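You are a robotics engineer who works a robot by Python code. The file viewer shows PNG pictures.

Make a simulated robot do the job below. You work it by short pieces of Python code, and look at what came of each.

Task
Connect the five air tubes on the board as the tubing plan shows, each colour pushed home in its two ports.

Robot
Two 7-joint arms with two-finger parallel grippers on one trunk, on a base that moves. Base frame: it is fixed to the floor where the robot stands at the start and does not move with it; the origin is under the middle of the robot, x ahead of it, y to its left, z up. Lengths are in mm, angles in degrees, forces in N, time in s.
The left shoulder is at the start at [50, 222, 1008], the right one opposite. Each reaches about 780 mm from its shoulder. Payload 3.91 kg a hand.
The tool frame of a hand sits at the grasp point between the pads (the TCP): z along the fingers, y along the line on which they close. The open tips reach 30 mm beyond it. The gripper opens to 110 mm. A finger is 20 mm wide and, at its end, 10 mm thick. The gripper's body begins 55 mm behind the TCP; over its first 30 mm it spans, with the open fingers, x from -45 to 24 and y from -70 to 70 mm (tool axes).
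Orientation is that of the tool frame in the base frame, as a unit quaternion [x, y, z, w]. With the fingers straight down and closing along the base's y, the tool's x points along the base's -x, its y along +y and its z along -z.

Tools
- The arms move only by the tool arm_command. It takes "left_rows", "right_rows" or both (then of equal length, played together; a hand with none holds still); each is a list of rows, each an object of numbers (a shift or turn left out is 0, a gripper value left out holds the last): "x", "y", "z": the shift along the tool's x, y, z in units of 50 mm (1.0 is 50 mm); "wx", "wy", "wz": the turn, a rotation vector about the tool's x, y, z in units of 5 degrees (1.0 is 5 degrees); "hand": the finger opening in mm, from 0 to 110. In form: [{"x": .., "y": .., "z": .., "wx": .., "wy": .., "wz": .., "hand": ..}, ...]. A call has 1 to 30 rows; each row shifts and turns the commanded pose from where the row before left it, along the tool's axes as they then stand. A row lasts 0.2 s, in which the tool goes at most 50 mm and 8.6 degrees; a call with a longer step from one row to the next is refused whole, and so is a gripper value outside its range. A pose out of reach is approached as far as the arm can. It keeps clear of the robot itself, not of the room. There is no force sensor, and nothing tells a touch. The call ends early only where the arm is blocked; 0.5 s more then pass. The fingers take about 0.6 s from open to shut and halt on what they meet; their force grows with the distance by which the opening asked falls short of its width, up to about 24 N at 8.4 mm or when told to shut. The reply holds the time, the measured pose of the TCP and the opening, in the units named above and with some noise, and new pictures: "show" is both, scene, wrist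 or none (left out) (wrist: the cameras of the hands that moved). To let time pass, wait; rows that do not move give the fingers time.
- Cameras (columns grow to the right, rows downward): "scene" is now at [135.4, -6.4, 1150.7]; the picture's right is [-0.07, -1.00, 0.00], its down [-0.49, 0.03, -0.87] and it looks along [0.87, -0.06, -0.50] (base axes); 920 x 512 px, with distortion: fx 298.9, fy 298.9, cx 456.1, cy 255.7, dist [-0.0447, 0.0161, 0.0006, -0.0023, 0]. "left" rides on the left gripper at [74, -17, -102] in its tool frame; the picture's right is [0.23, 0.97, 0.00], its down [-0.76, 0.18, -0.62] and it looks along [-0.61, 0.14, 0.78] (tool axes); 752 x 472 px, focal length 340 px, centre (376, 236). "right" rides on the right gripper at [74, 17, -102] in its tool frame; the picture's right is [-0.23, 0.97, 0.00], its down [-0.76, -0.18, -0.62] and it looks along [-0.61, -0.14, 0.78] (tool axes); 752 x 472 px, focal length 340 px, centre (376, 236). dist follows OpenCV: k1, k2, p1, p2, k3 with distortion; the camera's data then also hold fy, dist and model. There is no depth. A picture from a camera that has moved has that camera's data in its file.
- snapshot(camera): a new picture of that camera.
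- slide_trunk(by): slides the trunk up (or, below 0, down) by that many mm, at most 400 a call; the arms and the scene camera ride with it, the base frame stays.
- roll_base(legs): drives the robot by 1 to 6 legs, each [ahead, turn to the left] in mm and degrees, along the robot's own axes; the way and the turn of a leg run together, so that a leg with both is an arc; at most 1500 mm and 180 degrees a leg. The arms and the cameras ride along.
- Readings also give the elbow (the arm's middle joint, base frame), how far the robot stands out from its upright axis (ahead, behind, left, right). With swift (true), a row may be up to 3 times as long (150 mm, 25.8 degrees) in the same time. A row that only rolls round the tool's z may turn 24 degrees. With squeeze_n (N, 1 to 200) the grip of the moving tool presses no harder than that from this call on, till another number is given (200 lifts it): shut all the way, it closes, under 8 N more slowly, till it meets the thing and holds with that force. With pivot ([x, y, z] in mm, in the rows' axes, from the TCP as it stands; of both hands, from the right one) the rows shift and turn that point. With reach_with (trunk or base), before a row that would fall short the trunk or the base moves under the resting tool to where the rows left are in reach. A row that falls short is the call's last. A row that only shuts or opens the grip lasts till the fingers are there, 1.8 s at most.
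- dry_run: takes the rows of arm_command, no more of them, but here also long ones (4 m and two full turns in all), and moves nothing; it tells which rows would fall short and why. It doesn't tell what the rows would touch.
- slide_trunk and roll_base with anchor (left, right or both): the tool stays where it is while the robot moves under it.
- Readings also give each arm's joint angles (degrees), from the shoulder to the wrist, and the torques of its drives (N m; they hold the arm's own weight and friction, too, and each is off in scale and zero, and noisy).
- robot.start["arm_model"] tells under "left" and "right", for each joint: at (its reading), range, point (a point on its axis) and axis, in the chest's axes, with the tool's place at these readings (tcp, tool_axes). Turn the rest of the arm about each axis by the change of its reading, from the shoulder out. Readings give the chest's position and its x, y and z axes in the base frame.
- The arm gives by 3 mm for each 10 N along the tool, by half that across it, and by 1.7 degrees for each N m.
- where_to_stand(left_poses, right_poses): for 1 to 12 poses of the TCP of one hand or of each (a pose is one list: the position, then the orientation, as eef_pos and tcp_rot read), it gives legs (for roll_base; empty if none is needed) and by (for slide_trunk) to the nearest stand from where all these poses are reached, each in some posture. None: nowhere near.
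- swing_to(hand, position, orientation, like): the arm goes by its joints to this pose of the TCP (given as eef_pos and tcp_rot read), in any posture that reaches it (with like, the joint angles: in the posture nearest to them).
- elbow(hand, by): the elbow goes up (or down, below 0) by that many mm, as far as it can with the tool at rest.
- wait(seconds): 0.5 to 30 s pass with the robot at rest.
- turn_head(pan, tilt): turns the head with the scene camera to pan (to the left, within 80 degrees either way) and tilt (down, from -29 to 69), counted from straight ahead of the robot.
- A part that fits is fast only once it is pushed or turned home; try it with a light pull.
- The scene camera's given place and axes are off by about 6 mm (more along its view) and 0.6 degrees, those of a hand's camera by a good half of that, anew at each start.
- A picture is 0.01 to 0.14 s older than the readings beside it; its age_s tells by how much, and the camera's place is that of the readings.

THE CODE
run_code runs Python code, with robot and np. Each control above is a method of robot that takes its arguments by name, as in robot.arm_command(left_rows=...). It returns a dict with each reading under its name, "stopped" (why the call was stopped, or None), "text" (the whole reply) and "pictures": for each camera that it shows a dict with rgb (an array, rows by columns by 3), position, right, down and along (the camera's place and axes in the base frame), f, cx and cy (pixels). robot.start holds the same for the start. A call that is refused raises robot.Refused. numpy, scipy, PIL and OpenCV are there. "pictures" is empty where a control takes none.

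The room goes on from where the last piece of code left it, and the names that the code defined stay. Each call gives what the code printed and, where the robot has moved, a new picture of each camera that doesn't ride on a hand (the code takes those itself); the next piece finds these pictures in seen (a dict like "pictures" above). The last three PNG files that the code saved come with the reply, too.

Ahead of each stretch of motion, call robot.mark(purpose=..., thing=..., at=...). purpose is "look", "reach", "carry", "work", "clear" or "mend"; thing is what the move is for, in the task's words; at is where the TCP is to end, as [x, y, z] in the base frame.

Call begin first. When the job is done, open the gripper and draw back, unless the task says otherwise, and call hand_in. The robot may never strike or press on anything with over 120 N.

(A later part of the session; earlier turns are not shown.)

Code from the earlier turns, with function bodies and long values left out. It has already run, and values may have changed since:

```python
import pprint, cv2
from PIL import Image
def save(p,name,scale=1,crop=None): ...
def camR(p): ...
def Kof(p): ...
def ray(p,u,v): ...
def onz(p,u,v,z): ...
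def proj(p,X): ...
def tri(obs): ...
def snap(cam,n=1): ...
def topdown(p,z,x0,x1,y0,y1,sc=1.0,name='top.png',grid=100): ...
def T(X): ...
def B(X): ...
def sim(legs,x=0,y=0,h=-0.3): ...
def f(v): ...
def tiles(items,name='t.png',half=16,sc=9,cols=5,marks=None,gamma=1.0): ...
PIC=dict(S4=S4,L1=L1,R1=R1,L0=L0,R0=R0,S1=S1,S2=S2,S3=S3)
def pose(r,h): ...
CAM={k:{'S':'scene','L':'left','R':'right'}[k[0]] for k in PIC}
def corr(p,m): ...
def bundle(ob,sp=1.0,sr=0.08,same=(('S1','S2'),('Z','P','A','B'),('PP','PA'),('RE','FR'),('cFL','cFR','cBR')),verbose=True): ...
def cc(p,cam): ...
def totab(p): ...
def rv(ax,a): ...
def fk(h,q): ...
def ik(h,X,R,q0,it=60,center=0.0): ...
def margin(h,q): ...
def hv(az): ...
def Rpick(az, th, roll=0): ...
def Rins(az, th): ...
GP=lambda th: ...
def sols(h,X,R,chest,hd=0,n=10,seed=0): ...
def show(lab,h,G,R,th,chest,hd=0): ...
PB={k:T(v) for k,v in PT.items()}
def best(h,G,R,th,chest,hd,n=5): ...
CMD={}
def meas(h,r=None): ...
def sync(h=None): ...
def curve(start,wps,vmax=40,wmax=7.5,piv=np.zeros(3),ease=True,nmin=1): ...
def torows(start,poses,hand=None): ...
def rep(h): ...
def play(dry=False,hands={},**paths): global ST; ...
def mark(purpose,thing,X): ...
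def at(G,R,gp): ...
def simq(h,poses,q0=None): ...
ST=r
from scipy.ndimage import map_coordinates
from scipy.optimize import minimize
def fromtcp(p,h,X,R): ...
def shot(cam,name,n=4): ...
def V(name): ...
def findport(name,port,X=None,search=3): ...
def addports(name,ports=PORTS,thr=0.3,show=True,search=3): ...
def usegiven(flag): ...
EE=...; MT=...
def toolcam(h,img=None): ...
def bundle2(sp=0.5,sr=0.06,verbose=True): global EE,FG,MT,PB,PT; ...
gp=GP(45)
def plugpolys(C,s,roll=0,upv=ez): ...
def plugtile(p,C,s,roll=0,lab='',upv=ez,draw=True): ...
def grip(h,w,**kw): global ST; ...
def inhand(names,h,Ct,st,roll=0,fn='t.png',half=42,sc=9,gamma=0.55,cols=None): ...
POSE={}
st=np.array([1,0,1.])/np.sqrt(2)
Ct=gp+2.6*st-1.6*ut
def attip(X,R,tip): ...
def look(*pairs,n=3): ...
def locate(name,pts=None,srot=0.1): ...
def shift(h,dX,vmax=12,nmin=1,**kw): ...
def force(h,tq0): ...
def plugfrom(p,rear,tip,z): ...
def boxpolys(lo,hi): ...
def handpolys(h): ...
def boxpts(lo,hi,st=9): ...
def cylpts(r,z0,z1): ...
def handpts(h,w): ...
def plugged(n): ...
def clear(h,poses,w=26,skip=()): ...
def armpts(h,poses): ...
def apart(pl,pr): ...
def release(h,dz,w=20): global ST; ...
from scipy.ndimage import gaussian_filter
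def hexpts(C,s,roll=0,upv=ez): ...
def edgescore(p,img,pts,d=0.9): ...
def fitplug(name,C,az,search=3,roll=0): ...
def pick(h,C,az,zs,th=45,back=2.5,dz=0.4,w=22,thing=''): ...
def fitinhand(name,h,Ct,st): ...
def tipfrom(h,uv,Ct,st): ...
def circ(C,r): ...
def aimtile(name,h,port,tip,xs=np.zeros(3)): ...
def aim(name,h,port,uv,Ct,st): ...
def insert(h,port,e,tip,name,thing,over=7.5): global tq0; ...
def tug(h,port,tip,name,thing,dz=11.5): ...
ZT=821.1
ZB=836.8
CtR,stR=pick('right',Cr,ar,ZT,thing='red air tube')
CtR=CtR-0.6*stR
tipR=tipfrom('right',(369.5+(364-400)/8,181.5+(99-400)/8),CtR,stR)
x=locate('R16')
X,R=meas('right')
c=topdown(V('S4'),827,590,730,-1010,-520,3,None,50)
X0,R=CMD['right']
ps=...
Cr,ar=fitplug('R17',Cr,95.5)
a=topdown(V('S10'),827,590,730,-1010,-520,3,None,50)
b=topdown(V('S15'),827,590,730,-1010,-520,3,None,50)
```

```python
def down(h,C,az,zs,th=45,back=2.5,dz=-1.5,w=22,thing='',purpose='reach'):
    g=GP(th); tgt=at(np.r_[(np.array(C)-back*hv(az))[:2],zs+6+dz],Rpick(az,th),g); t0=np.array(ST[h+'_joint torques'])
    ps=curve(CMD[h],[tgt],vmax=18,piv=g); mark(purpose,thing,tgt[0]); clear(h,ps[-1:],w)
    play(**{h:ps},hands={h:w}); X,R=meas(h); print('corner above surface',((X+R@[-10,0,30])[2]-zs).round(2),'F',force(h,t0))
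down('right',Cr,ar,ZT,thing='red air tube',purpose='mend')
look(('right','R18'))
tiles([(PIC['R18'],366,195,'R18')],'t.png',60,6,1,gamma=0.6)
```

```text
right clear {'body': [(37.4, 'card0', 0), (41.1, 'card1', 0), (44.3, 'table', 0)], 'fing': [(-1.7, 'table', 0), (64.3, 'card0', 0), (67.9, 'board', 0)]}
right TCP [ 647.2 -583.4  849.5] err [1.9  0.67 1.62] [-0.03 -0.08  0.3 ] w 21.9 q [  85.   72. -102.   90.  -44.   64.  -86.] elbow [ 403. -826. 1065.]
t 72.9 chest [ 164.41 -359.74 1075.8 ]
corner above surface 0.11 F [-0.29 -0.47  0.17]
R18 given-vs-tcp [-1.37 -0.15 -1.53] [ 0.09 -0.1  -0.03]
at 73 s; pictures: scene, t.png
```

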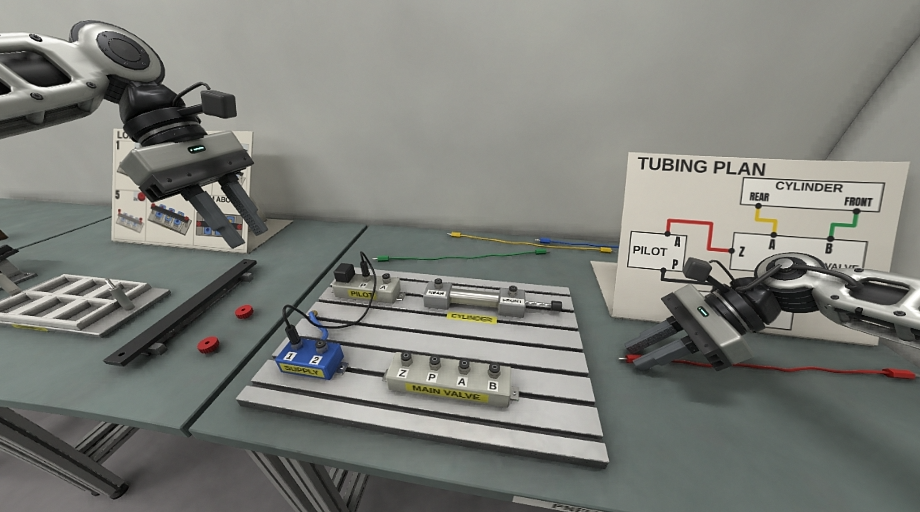

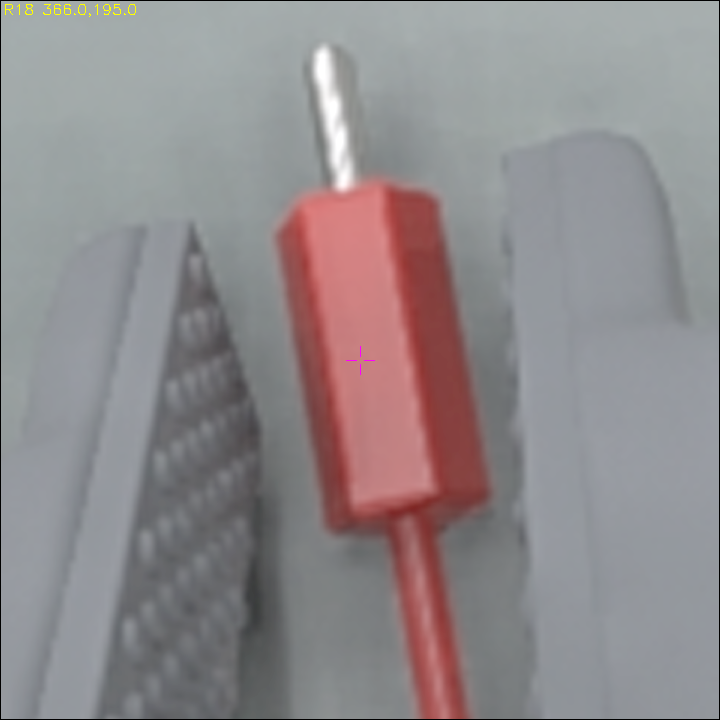

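```python
t0=np.array(ST['right_joint torques'])
shift('right',[0,0,-2.0]); X,R=meas('right'); print('corner',(X+R@[-10,0,30])[2],'F',force('right',t0))
look(('right','R19'))
grip('right',0); X,R=meas('right'); print('corner',(X+R@[-10,0,30])[2],'F',force('right',t0))
look(('right','R20'))
tiles([(PIC[k],366,195,k) for k in ['R19','R20','R15']],'t.png',60,4,3,gamma=0.6)
def sizeof(a,b):
    g=[cv2.cvtColor(PIC[k]['rgb'],cv2.COLOR_RGB2GRAY).astype(np.float32)[0:130,60:700] for k in (a,b)]
    W=np.eye(2,3,dtype=np.float32); cv2.findTransformECC(g[0],g[1],W,cv2.MOTION_AFFINE); return W
np.set_printoptions(precision=4); print(sizeof('R18','R19'),sizeof('R15','R20')); np.set_printoptions(precision=2)
```

```text
right TCP [ 646.11 -584.73  848.5 ] err [ 0.82 -0.65  2.62] [-0.03 -0.08  0.3 ] w 21.9 q [  85.   72. -102.   90.  -44.   63.  -87.] elbow [ 403. -826. 1065.]
t 73.5 chest [ 164.41 -359.74 1075.8 ]
corner 820.2065695518138 F [ 0.41  1.14 -1.55]
R19 given-vs-tcp [ 0.87 -0.44  0.71] [-0.03 -0.06 -0.04]
right TCP [ 645.97 -584.76  848.5 ] err [ 0.68 -0.68  2.62] [-0.03 -0.08  0.3 ] w 12.1 q [  85.   72. -102.   90.  -44.   63.  -87.] elbow [ 405. -828. 1066.]
corner 820.2065695518138 F [ 0.04 -0.07 -0.09]
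R20 given-vs-tcp [ 0.93 -0.38  0.76] [-0.02 -0.08 -0.06]
[[ 1.0069 -0.0011 -2.8445]
 [-0.0005  1.0087 -2.0242]] [[ 1.0219  0.0069 -3.9036]
 [ 0.0075  1.0363  5.6886]]
at 74 s; pictures: scene, t.png
```

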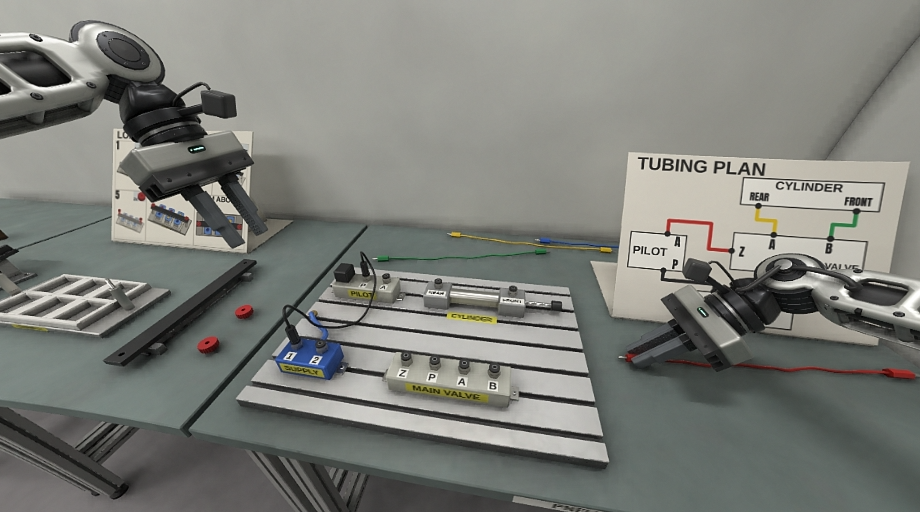

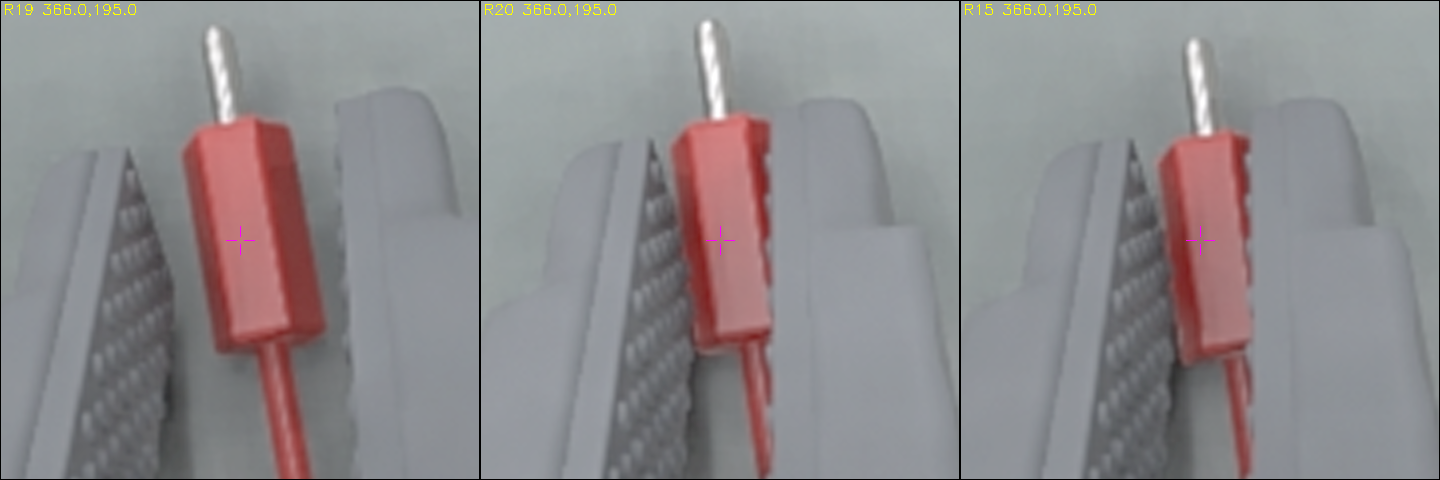

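```python
def ctfrom(h,uv,th,u0=5.6):
    s=np.array([np.cos(np.radians(th)),0,np.sin(np.radians(th))]); u=np.array([s[2],0,-s[0]]); C0=np.array([-10,0,30.])+u0*u
    tip=tipfrom(h,uv,C0,s); Ct=tip-25.9*s; Ct[1]=0; return Ct,s,tip
CtR,stR,tipR=ctfrom('right',(363.25,139.75),45); print(CtR,tipR)
ps=curve(CMD['right'],[at([642,-560,880],Rpick(ar+2,43),gp),at([636,-535,960],Rpick(108,32),gp)],piv=gp,vmax=32)
mark('carry','red air tube to pilot port A',ps[-1][0])
play(right=ps)
look(('right','R21'),('scene','S16'),n=4)
inhand(['R21','S16'],'right',CtR,stR,half=46,sc=8)
```

```text
[-3.43  0.   28.65] [14.89  0.29 46.97]
right TCP [ 639.32 -543.65  985.9 ] err [ 0.61 -0.31  1.01] [-0.21  0.3   0.27] w 12.1 q [105.  64. -97.  93. -53.  85. -69.] elbow [ 435. -805. 1110.]
t 75.9 chest [ 164.47 -359.65 1075.3 ]
R21 given-vs-tcp [1.36 1.1  0.63] [-0.09  0.06  0.01]
at 76 s; pictures: scene, t.png
```

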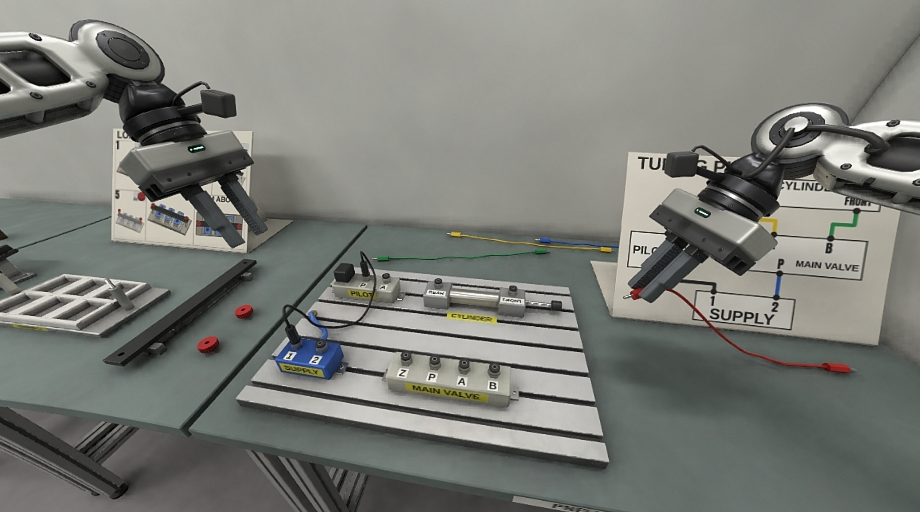

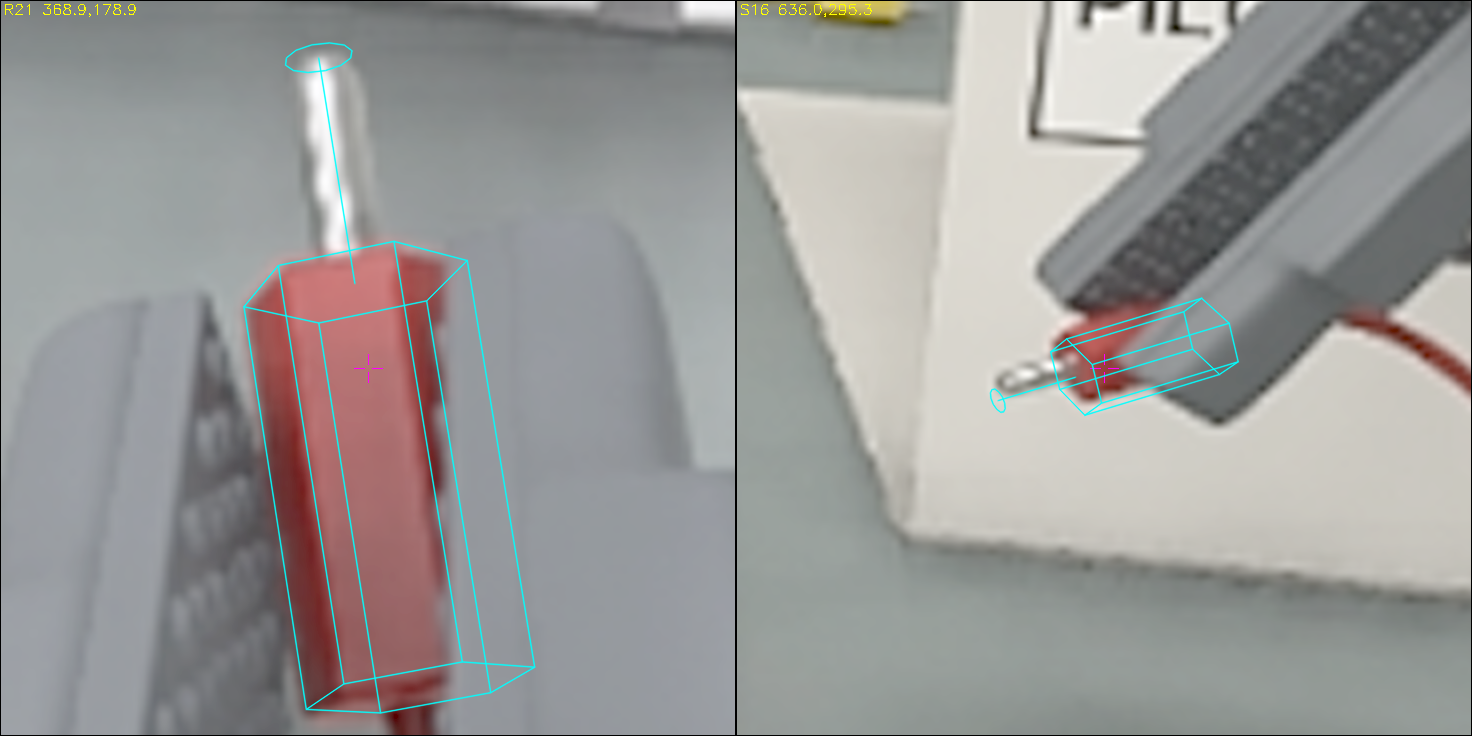

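```python
def fingpolys(w):
    return [np.array([[10,y,-10],[10,y,30],[-10,y,30],[-10,y,-10]]) for y in (-w/2,w/2,-w/2-10,w/2+10)]
def sidetile(k,h,Ct,st,w=12.5,off=(0,0)):
    X,R=POSE[k][h]; p=V(k); t=plugtile(p,X+R@Ct,R@st,0,k,upv=R@np.cross(st,[0,1,0]))
    return t[:4]+([q+off for q in t[4][-2:]]+[proj(p,X+q@R.T)+off for q in fingpolys(w)],)
tiles([sidetile('S16','right',CtR,stR),sidetile('S7','right',Ct,st)],'t.png',30,12,2,gamma=0.7)
it=addports('S16',['Z','P','A','B','S2'])
```

```text
S16 Z [0.0, 0.29] 0.1 | S16 P [-0.4, 0.2] 0.07 | S16 A [-0.18, -0.12] 0.07 | S16 B [-0.15, -0.05] 0.06 | S16 S2 [-0.24, 0.56] 0.14 |
at 76 s; pictures: t.png
```

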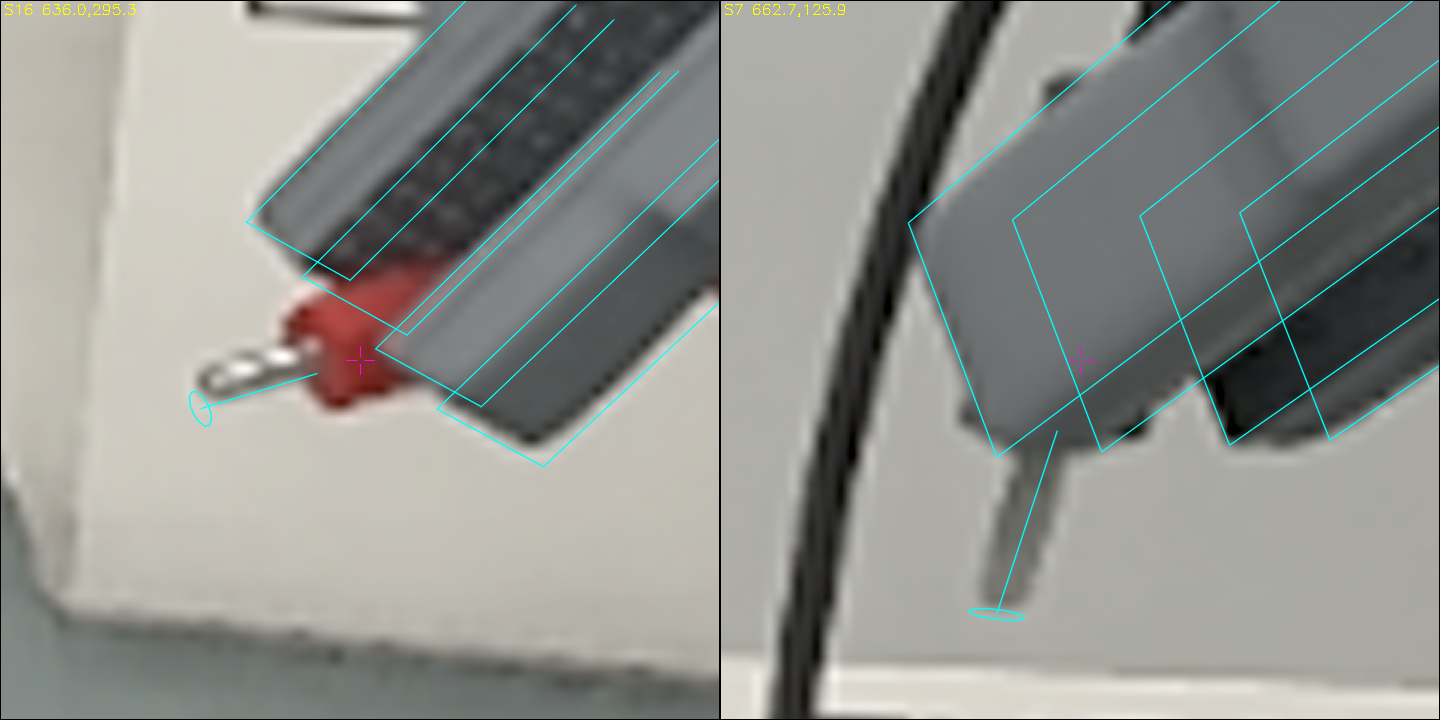

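```python
CtR,stR,tipR=ctfrom('right',(363.7,140.0),45,7.0); print(CtR,tipR)
ps=curve(CMD['right'],[at([625,-480,1070],Rpick(155,3),gp),at([612,-400,1130],Rins(25,55),gp)],piv=gp,vmax=32)
print(simq('right',ps)[::3])
play(right=ps)
look(('right','R22'),('scene','S17'),n=4)
tiles([sidetile('R22','right',CtR,stR)],'t2.png',60,6,1,gamma=0.7)
tiles([sidetile('S17','right',CtR,stR)],'t.png',30,12,1,gamma=0.7)
```

```text
[-2.98  0.   27.12] [15.34  0.66 45.44]
[[ 106   63  -96   93  -54   87  -70   28    0    0  439 -799 1114]
 [ 114   54  -97   91  -56   97  -77   18    0    0  464 -765 1151]
 [ 125   44 -103   89  -56  101  -90   14    0    0  472 -726 1202]
 [ 133   39 -106   93  -60   99 -102   16    0    0  461 -707 1237]
 [ 135   39 -101  101  -67   93 -111   22    0    0  451 -712 1245]
 [ 134   43  -94  110  -76   87 -119   28    0    0  450 -725 1235]]
right TCP [ 594.37 -407.84 1148.4 ] err [0.03 0.4  0.6 ] [-0.05 -0.22  0.12] w 12.1 q [ 127.   43.  -85.  114.  -82.   88. -122.] elbow [ 463. -726. 1215.]
t 80.1 chest [ 165.16 -359.5  1075.4 ]
R22 given-vs-tcp [ 0.26  0.57 -1.04] [-0.08 -0.07 -0.01]
at 80 s; pictures: scene, t2.png, t.png
```

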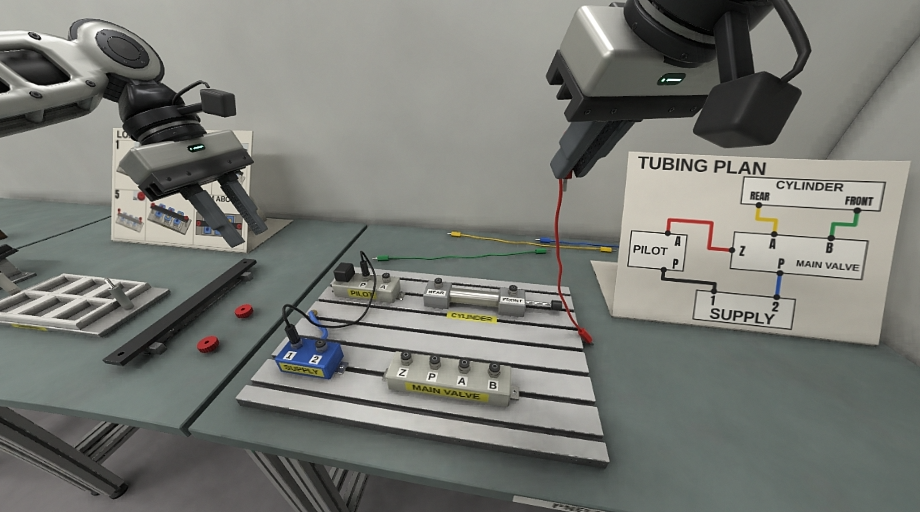

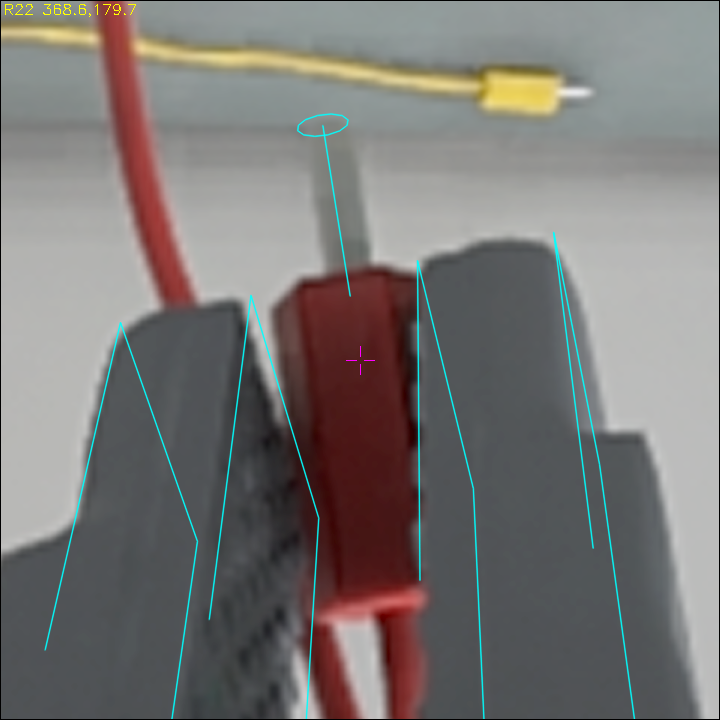

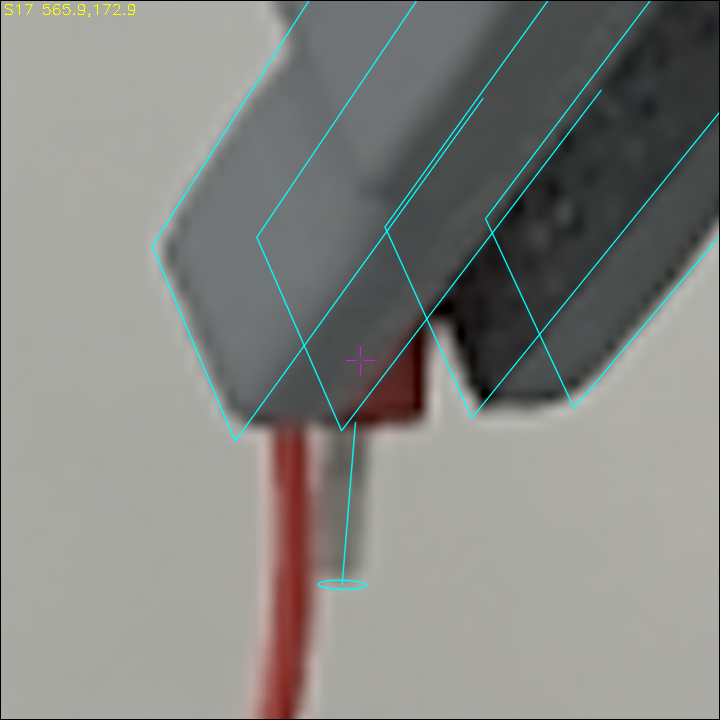

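```python
CtR,stR,tipR=ctfrom('right',(363.5,140.3),45,6.6)
ps=curve(CMD['right'],[at([610,-345,1135],Rins(33,52),gp),at([618,-255,1065],Rins(43,48),gp),at([672,-178,985],Rins(50,45),gp),attip(PB['PA']+[0,0,30],Rins(52,45),tipR)],piv=gp,vmax=30)
mark('carry','red air tube to pilot port A',ps[-1][0])
play(right=ps)
look(('right','R23'),('scene','S18'))
addports('R23',['PA'],thr=0.3); x=locate('R23')
X,R=meas('right'); print('tip read',X+R@tipR-PB['PA'],'tip vis',X+x[:3]+R@tipR-PB['PA'])
save(PIC['R23'],'r.png',1.5)
```

```text
right TCP [ 709.8  -151.23  954.4 ] err [ 0.55  1.38 -0.59] [-0.21  0.02  0.26] w 12.1 q [  96.    6.  -96.   75. -108.   48. -144.] elbow [ 549. -537. 1102.]
t 83.6 chest [ 165.1  -359.59 1075.4 ]
R23 given-vs-tcp [-0.16  0.42 -1.48] [0.05 0.05 0.02]
R23 PA [0.07, -1.78] 0.08 | 
R23 shift [-0.63  1.11  0.5 ] rot [0.02 0.   0.02] sd [0.77 0.75 0.69] res [0.03 0.01]
tip read [ 0.45  1.29 29.34] tip vis [-0.18  2.39 29.84]
at 84 s; pictures: scene, r.png
```

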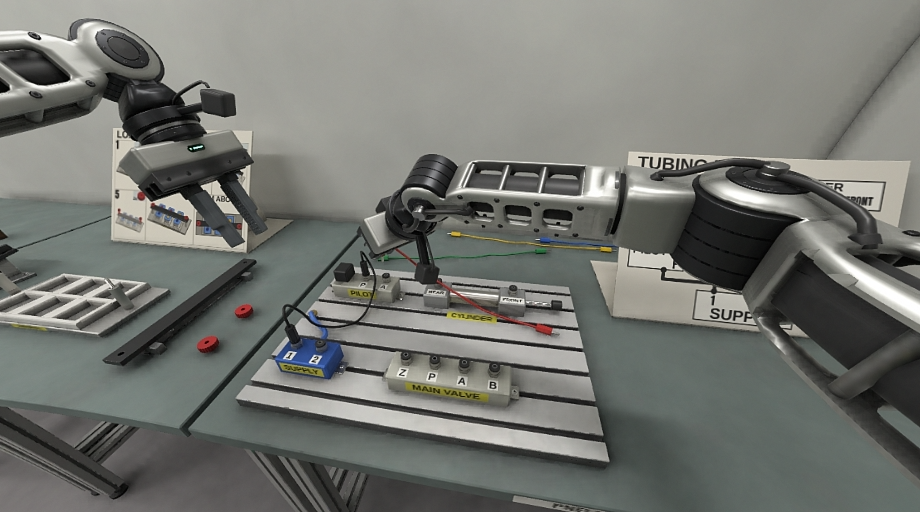

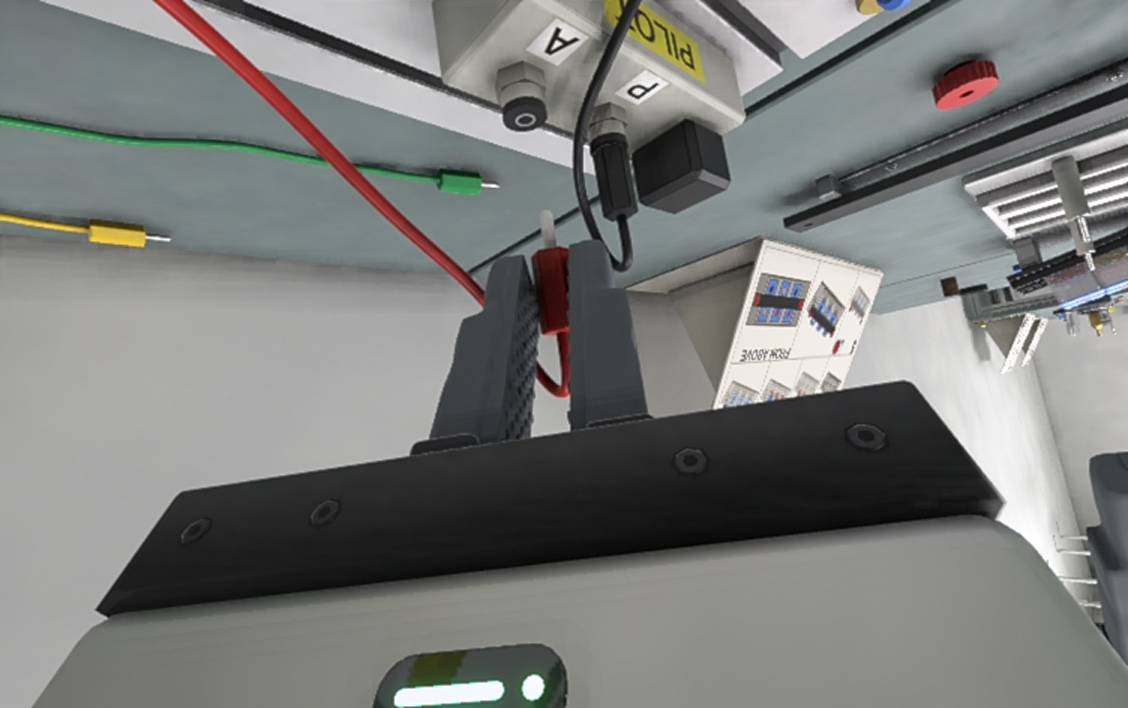

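```python
def VE(name): return totab(corr(PIC[name],MT[CAM[name]]+EE.get(name,np.zeros(6))))
ims=[]
for k in ['L3','L12','R8','R23','L2']:
    ims.append(topdown(VE(k),868,690,740,-165,-70,7,None,10))
Image.fromarray(np.vstack([np.hstack(ims[:2]),np.hstack(ims[2:4])])).save('t.png')
ims=[topdown(VE(k),868,520,570,-375,-200,7,None,10) for k in ['R2','R1']]+[np.hstack([topdown(VE(k),868,520,570,-125,-37.5,7,None,10) for k in ['L2','L1']])[:,:1225]]
Image.fromarray(np.vstack(ims)).save('t2.png')
```

```text
at 84 s; pictures: t.png, t2.png
```

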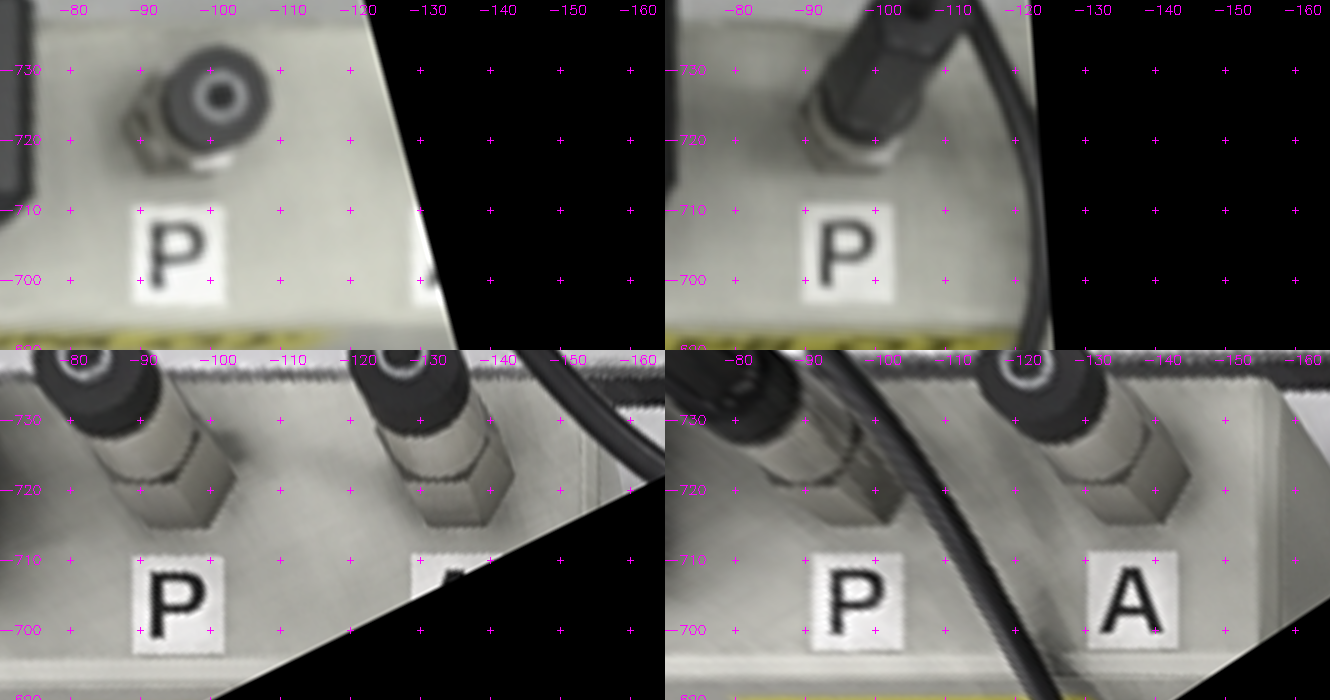

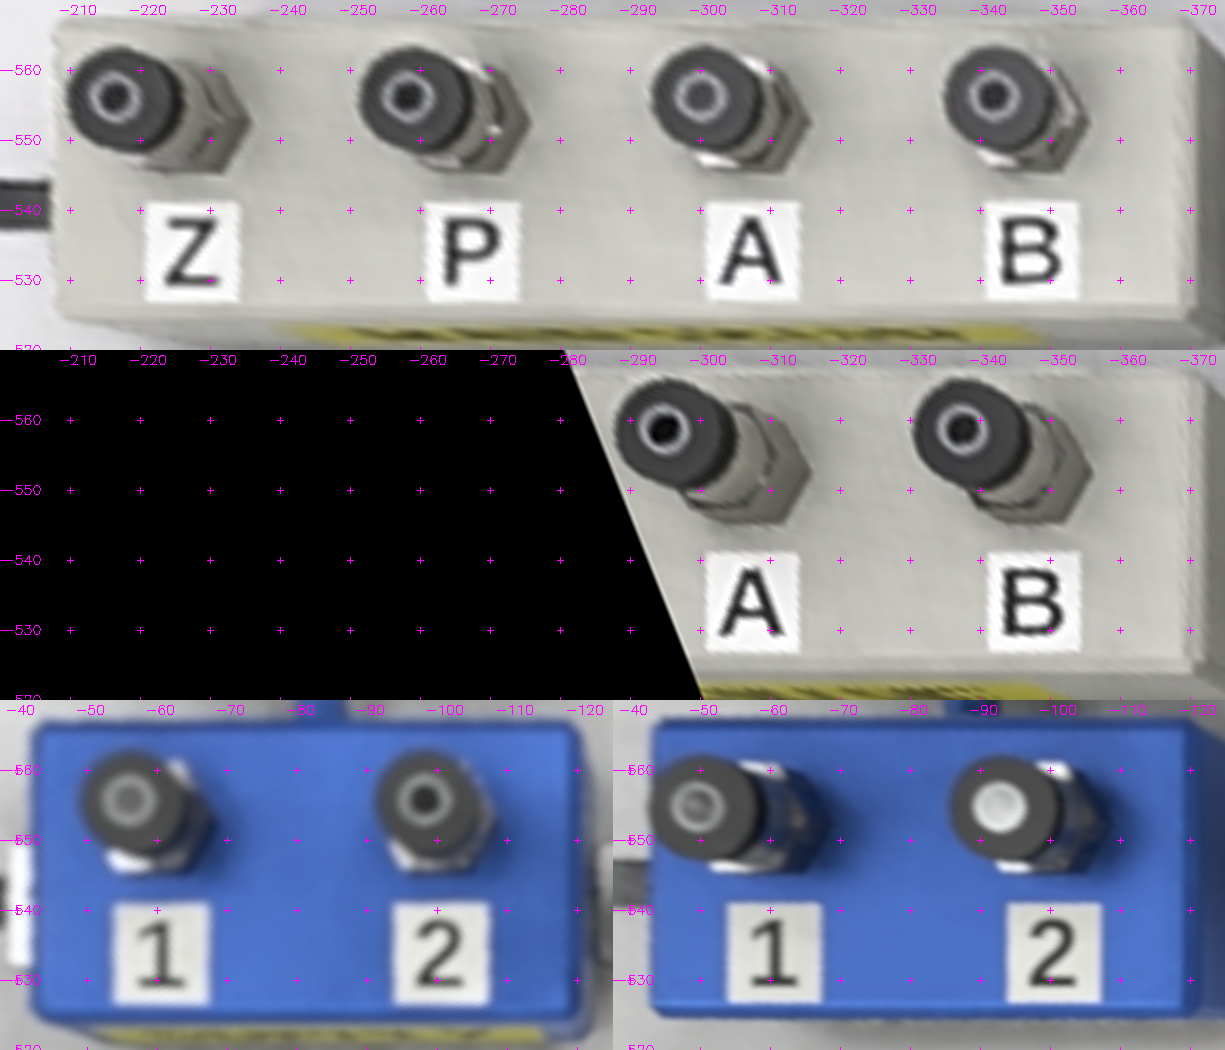

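```python
def LAB(n): return PB[n]+np.array([-18.55,0,-14.0])
def findlabel(name,n,p=None,search=2.5):
    p=p or V(name); g=gaussian_filter(p['rgb'].astype(float).min(2),0.5); X=LAB(n); a,b=7.0,6.55
    t=np.linspace(-.8,.8,14); E=[];N=[]
    for sg in (-1,1):
        E+=[np.c_[sg*a+0*t,b*t,0*t],np.c_[a*t,sg*b+0*t,0*t]]; N+=[np.tile([sg,0,0],(14,1)),np.tile([0,sg,0],(14,1))]
    E=np.vstack(E);N=np.vstack(N)
    uv=proj(p,X+E*1.15)
    if (X-p['position'])@p['along']<20 or uv.min()<1 or (uv.max(0)>[g.shape[1]-2,g.shape[0]-2]).any(): return None
    def d(c):
        o=X+[c[0],c[1],0]; i=proj(p,o+E-0.55*N); u=proj(p,o+E+0.55*N)
        return map_coordinates(g,i[:,::-1].T,order=1)-map_coordinates(g,u[:,::-1].T,order=1)
    f=lambda c: -np.clip(d(c),-10,200).mean()
    gr=np.arange(-search,search+.1,0.5); c=min((f((x,y)),x,y) for x in gr for y in gr)
    s=minimize(f,c[1:],method='Nelder-Mead',options=dict(xatol=0.01,fatol=1e-3,initial_simplex=np.array(c[1:])+np.array([[0,0],[.3,0],[0,.3]])))
    return proj(p,X+[s.x[0],s.x[1],0]),s.x,d(s.x).reshape(4,-1).mean(1).min()
for k,ns in [('R2','ZPAB'),('R1','AB'),('L2',['S1','S2','PP','PA']),('L1',['S1','S2']),('L3',['PP','S1','S2']),('R8',['PP']),('R9',['PP','PA']),('L8',['S1']),('L9',['S1','S2'])]:
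    for n in ns:
        o=findlabel(k,n,VE(k))
        if o: print(k,n,o[1],round(o[2]),end=' | ')
    print()
def loc2(name,ports,labels,thr=0.3):
    pts={}
    for n in ports:
        o=findport(name,n)
        if o and o[2]<thr: pts[n]=(PB[n],o[0])
        if o: print(n,o[1].round(2),round(o[2],2),end=' | ')
    for n in labels:
        o=findlabel(name,n)
        if o and o[2]>6: pts['lab'+n]=(LAB(n),o[0])
        if o: print('lab',n,o[1].round(2),round(o[2]),end=' | ')
    print(); return locate(name,pts)
x=loc2('R23',['PA'],['PA','PP']); X,R=meas('right'); print('tip vis',X+x[:3]+R@tipR-PB['PA'])
```

```text
R2 Z [0.05 0.05] 33 | R2 P [-0.14 -0.04] 34 | R2 A [0.08 0.01] 33 | R2 B [0.05 0.11] 33 | 
R1 A [-0.09 -0.04] 44 | R1 B [-0.13 -0.15] 44 | 
L2 S1 [-0.17  0.06] 69 | L2 S2 [-0.08 -0.05] 77 | L2 PP [0.32 0.12] 14 | L2 PA [-0.04 -0.14] 17 | 
L1 S1 [-0.01  0.04] 80 | L1 S2 [0.03 0.  ] 89 | 
L3 PP [ 0.21 -0.01] 24 | L3 S1 [ 0.19 -0.01] 47 | L3 S2 [ 0.3  -0.02] 43 | 
R8 PP [0.4 0.1] 46 | 
R9 PP [ 0.41 -0.04] 34 | R9 PA [ 0.38 -0.02] 40 | 
L8 S1 [ 0.14 -0.  ] 92 | 
L9 S1 [0.14 0.14] 66 | L9 S2 [0.1  0.12] 98 | 
PA [ 0.07 -1.78] 0.08 | lab PA [ 0.85 -1.51] 43 | lab PP [ 0.82 -1.99] 36 | 
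R23 shift [-1.9   0.03  1.48] rot [0.01 0.01 0.03] sd [0.44 0.42 0.45] res [-0.17  0.27  0.18 -0.15  0.01 -0.1 ]
tip vis [-1.45  1.31 30.82]
at 84 s; pictures: none, as the robot has not moved
```

```python
def LAB(n): return PB[n]+np.array([{'PP':-18.2,'PA':-18.25,'S1':-18.45,'S2':-18.45}.get(n,-18.55),0,-14.0])
x=loc2('R23',['PA'],['PA','PP']); X,R=meas('right'); e=X+x[:3]+R@tipR-PB['PA']; print(e)
dX=-e*[0.6,0.6,1]+[0,0,4.3]
mark('carry','red air tube to pilot port A',CMD['right'][0]+dX)
shift('right',dX)
look(('right','R24'))
x=loc2('R24',['PA'],['PA','PP']); X,R=meas('right'); print('tip vis',X+x[:3]+R@tipR-PB['PA'])
a=aimtile('R24','right','PA',tipR,x[:3]); tiles([a[:4],a],'t.png',32,10,2,gamma=0.8)
```

```text
PA [ 0.07 -1.78] 0.08 | lab PA [ 0.54 -1.51] 42 | lab PP [ 0.47 -1.98] 36 | 
R23 shift [-1.3   0.49  0.99] rot [ 0.02 -0.    0.02] sd [0.44 0.42 0.44] res [ 0.    0.13  0.01 -0.14  0.01  0.03]
[-0.84  1.77 30.34]
right TCP [ 709.28 -153.51  929.4 ] err [-0.47  0.16  0.45] [-0.16  0.03  0.18] w 12.1 q [  93.    7.  -97.   76. -111.   46. -142.] elbow [ 547. -534. 1094.]
t 84.7 chest [ 165.24 -359.56 1075.4 ]
R24 given-vs-tcp [1.32 0.78 0.21] [ 0.08 -0.04  0.04]
PA [ 0.43 -0.32] 0.2 | lab PA [ 0.64 -0.14] 35 | lab PP [ 0.57 -0.27] 34 | 
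R24 shift [-0.73 -0.02  0.15] rot [ 0.   -0.    0.01] sd [0.44 0.43 0.39] res [ 0.02  0.1   0.   -0.11 -0.02  0.01]
tip vis [-0.77 -1.    4.5 ]
at 85 s; pictures: scene, t.png
```

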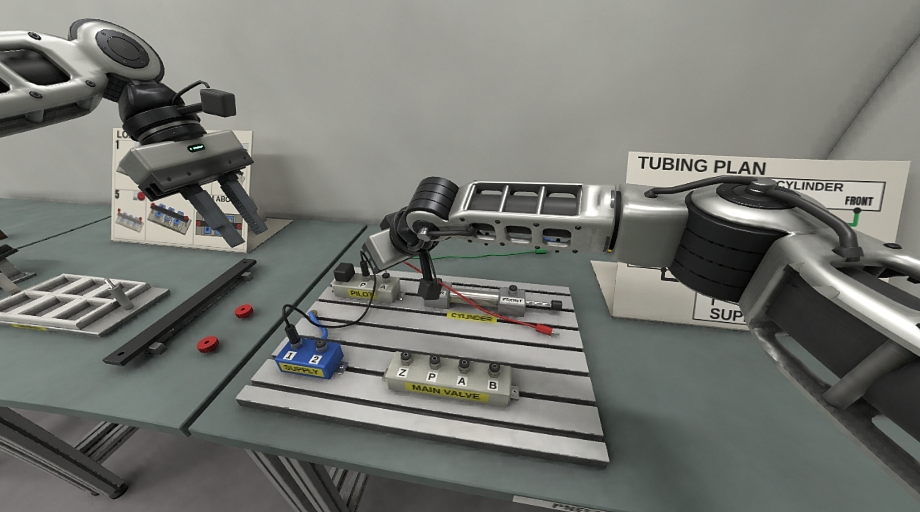

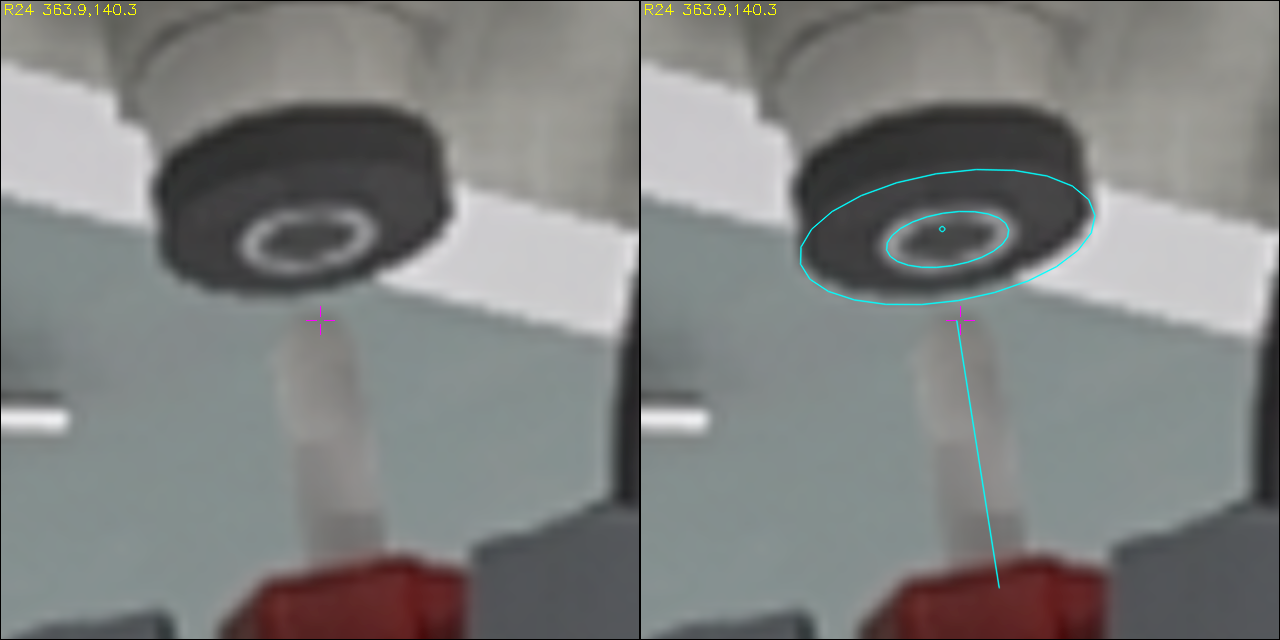

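```python
def aim(name,h,port,uv,th,u0,x):
    Ct,s,tip=ctfrom(h,uv,th,u0); X,R=POSE[name][h]; e=X+x[:3]+R@tip-PB[port]; print('offset',e); return tip,e
tipR,e=aim('R24','right','PA',(363.0,139.8),45,6.6,x)
insert('right','PA',e,tipR,'R25','red air tube into pilot port A',over=8.5)
tiles([(PIC[k],366,165,k) for k in ['R24','R25']],'t.png',50,7,2,gamma=0.6)
```

```text
offset [-0.62 -1.12  4.21]
right TCP [ 710.69 -152.99  911.4 ] err [ 0.31 -0.44  8.76] [ 0.32 -0.67  0.24] w 12.1 q [  91.    6.  -98.   75. -114.   43. -141.] elbow [ 548. -537. 1080.]
t 86.9 chest [ 164.12 -360.38 1075.7 ]
R25 given-vs-tcp [ 0.73  1.98 -0.55] [-0.    0.05  0.16]
tip read [  2.02  -0.2  -13.63] F [  1.43   2.75 -12.62]
at 87 s; pictures: scene, t.png
```

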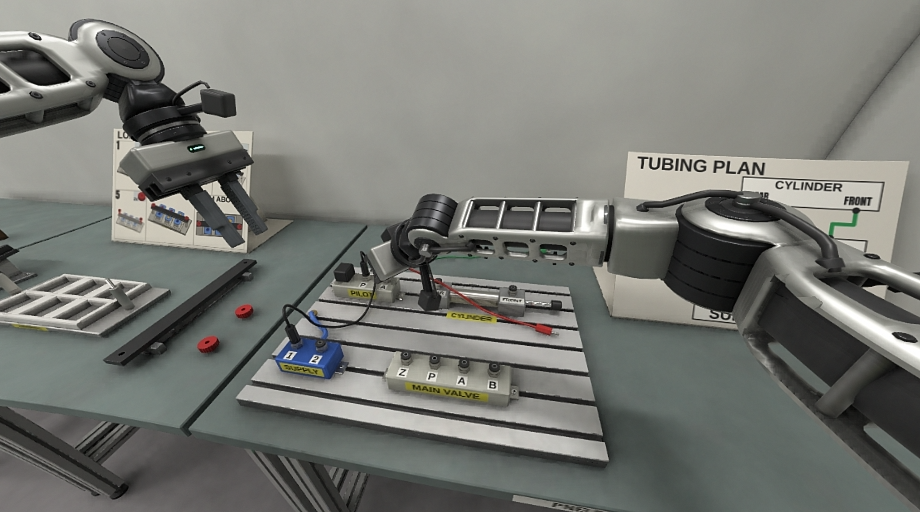

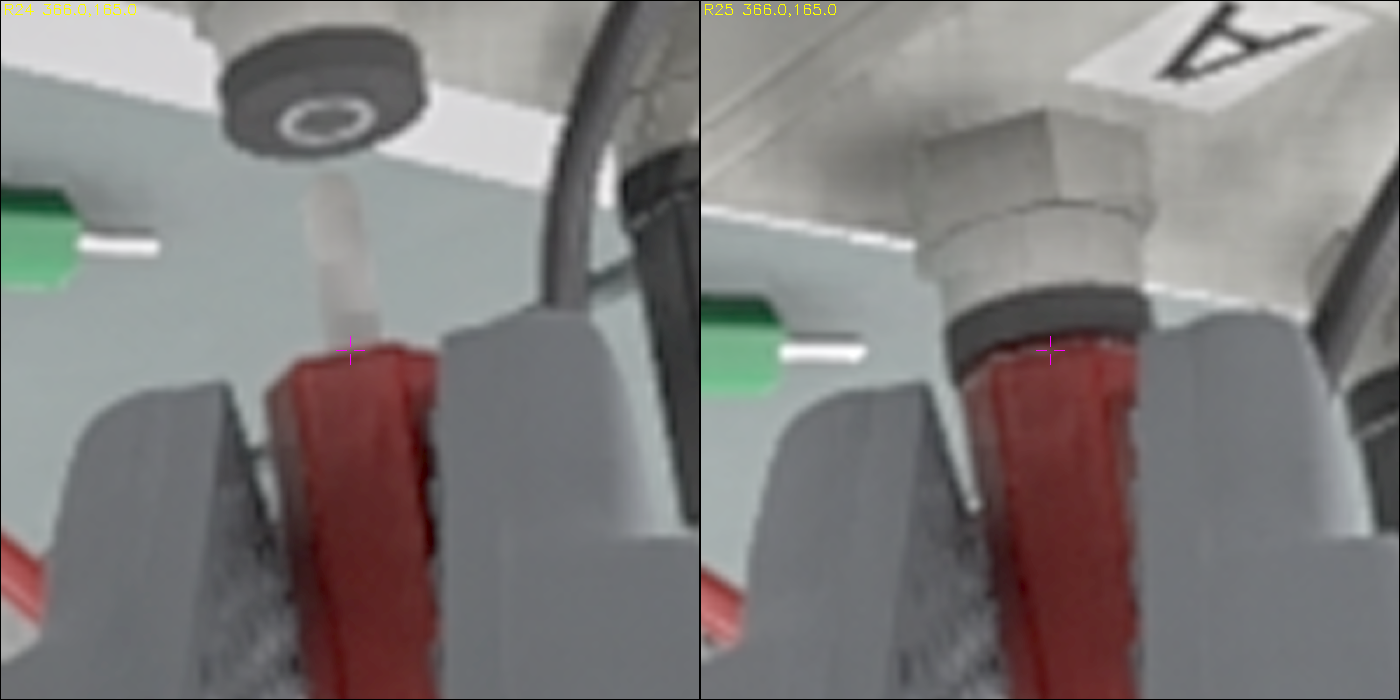

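```python
tug('right','PA',tipR,'R26','red air tube at pilot port A',dz=12.5)
tiles([(PIC[k],366,160,k) for k in ['R25','R26']],'t.png',34,8,2,gamma=0.6)
look(('scene','S19'),n=5)
C,az=plugfrom(V('S19'),(537,326),(559.5,333),ZB+6); C,az=fitplug('S19',C,az)
tiles([plugtile(V('S19'),C,hv(az))],'t2.png',26,10,1,gamma=0.7)
```

```text
right TCP [ 709.32 -152.35  911.  ] err [-1.06  0.21 -4.14] [-0.51  0.29  0.36] w 12.1 q [  92.    6.  -98.   74. -112.   44. -142.] elbow [ 549. -535. 1082.]
t 88.2 chest [ 165.09 -360.17 1074.2 ]
R26 given-vs-tcp [ 0.19  0.63 -0.  ] [ 0.07 -0.16 -0.01]
tip read [ -0.11  -0.16 -14.5 ] F [-1.77 -3.18 10.55]
C [ 669.52 -425.47  842.8 ] az -106.1 len 37.2
S19 C [ 666.6  -425.11  842.8 ] az -107.4 score 8.8
at 88 s; pictures: scene, t.png, t2.png
```

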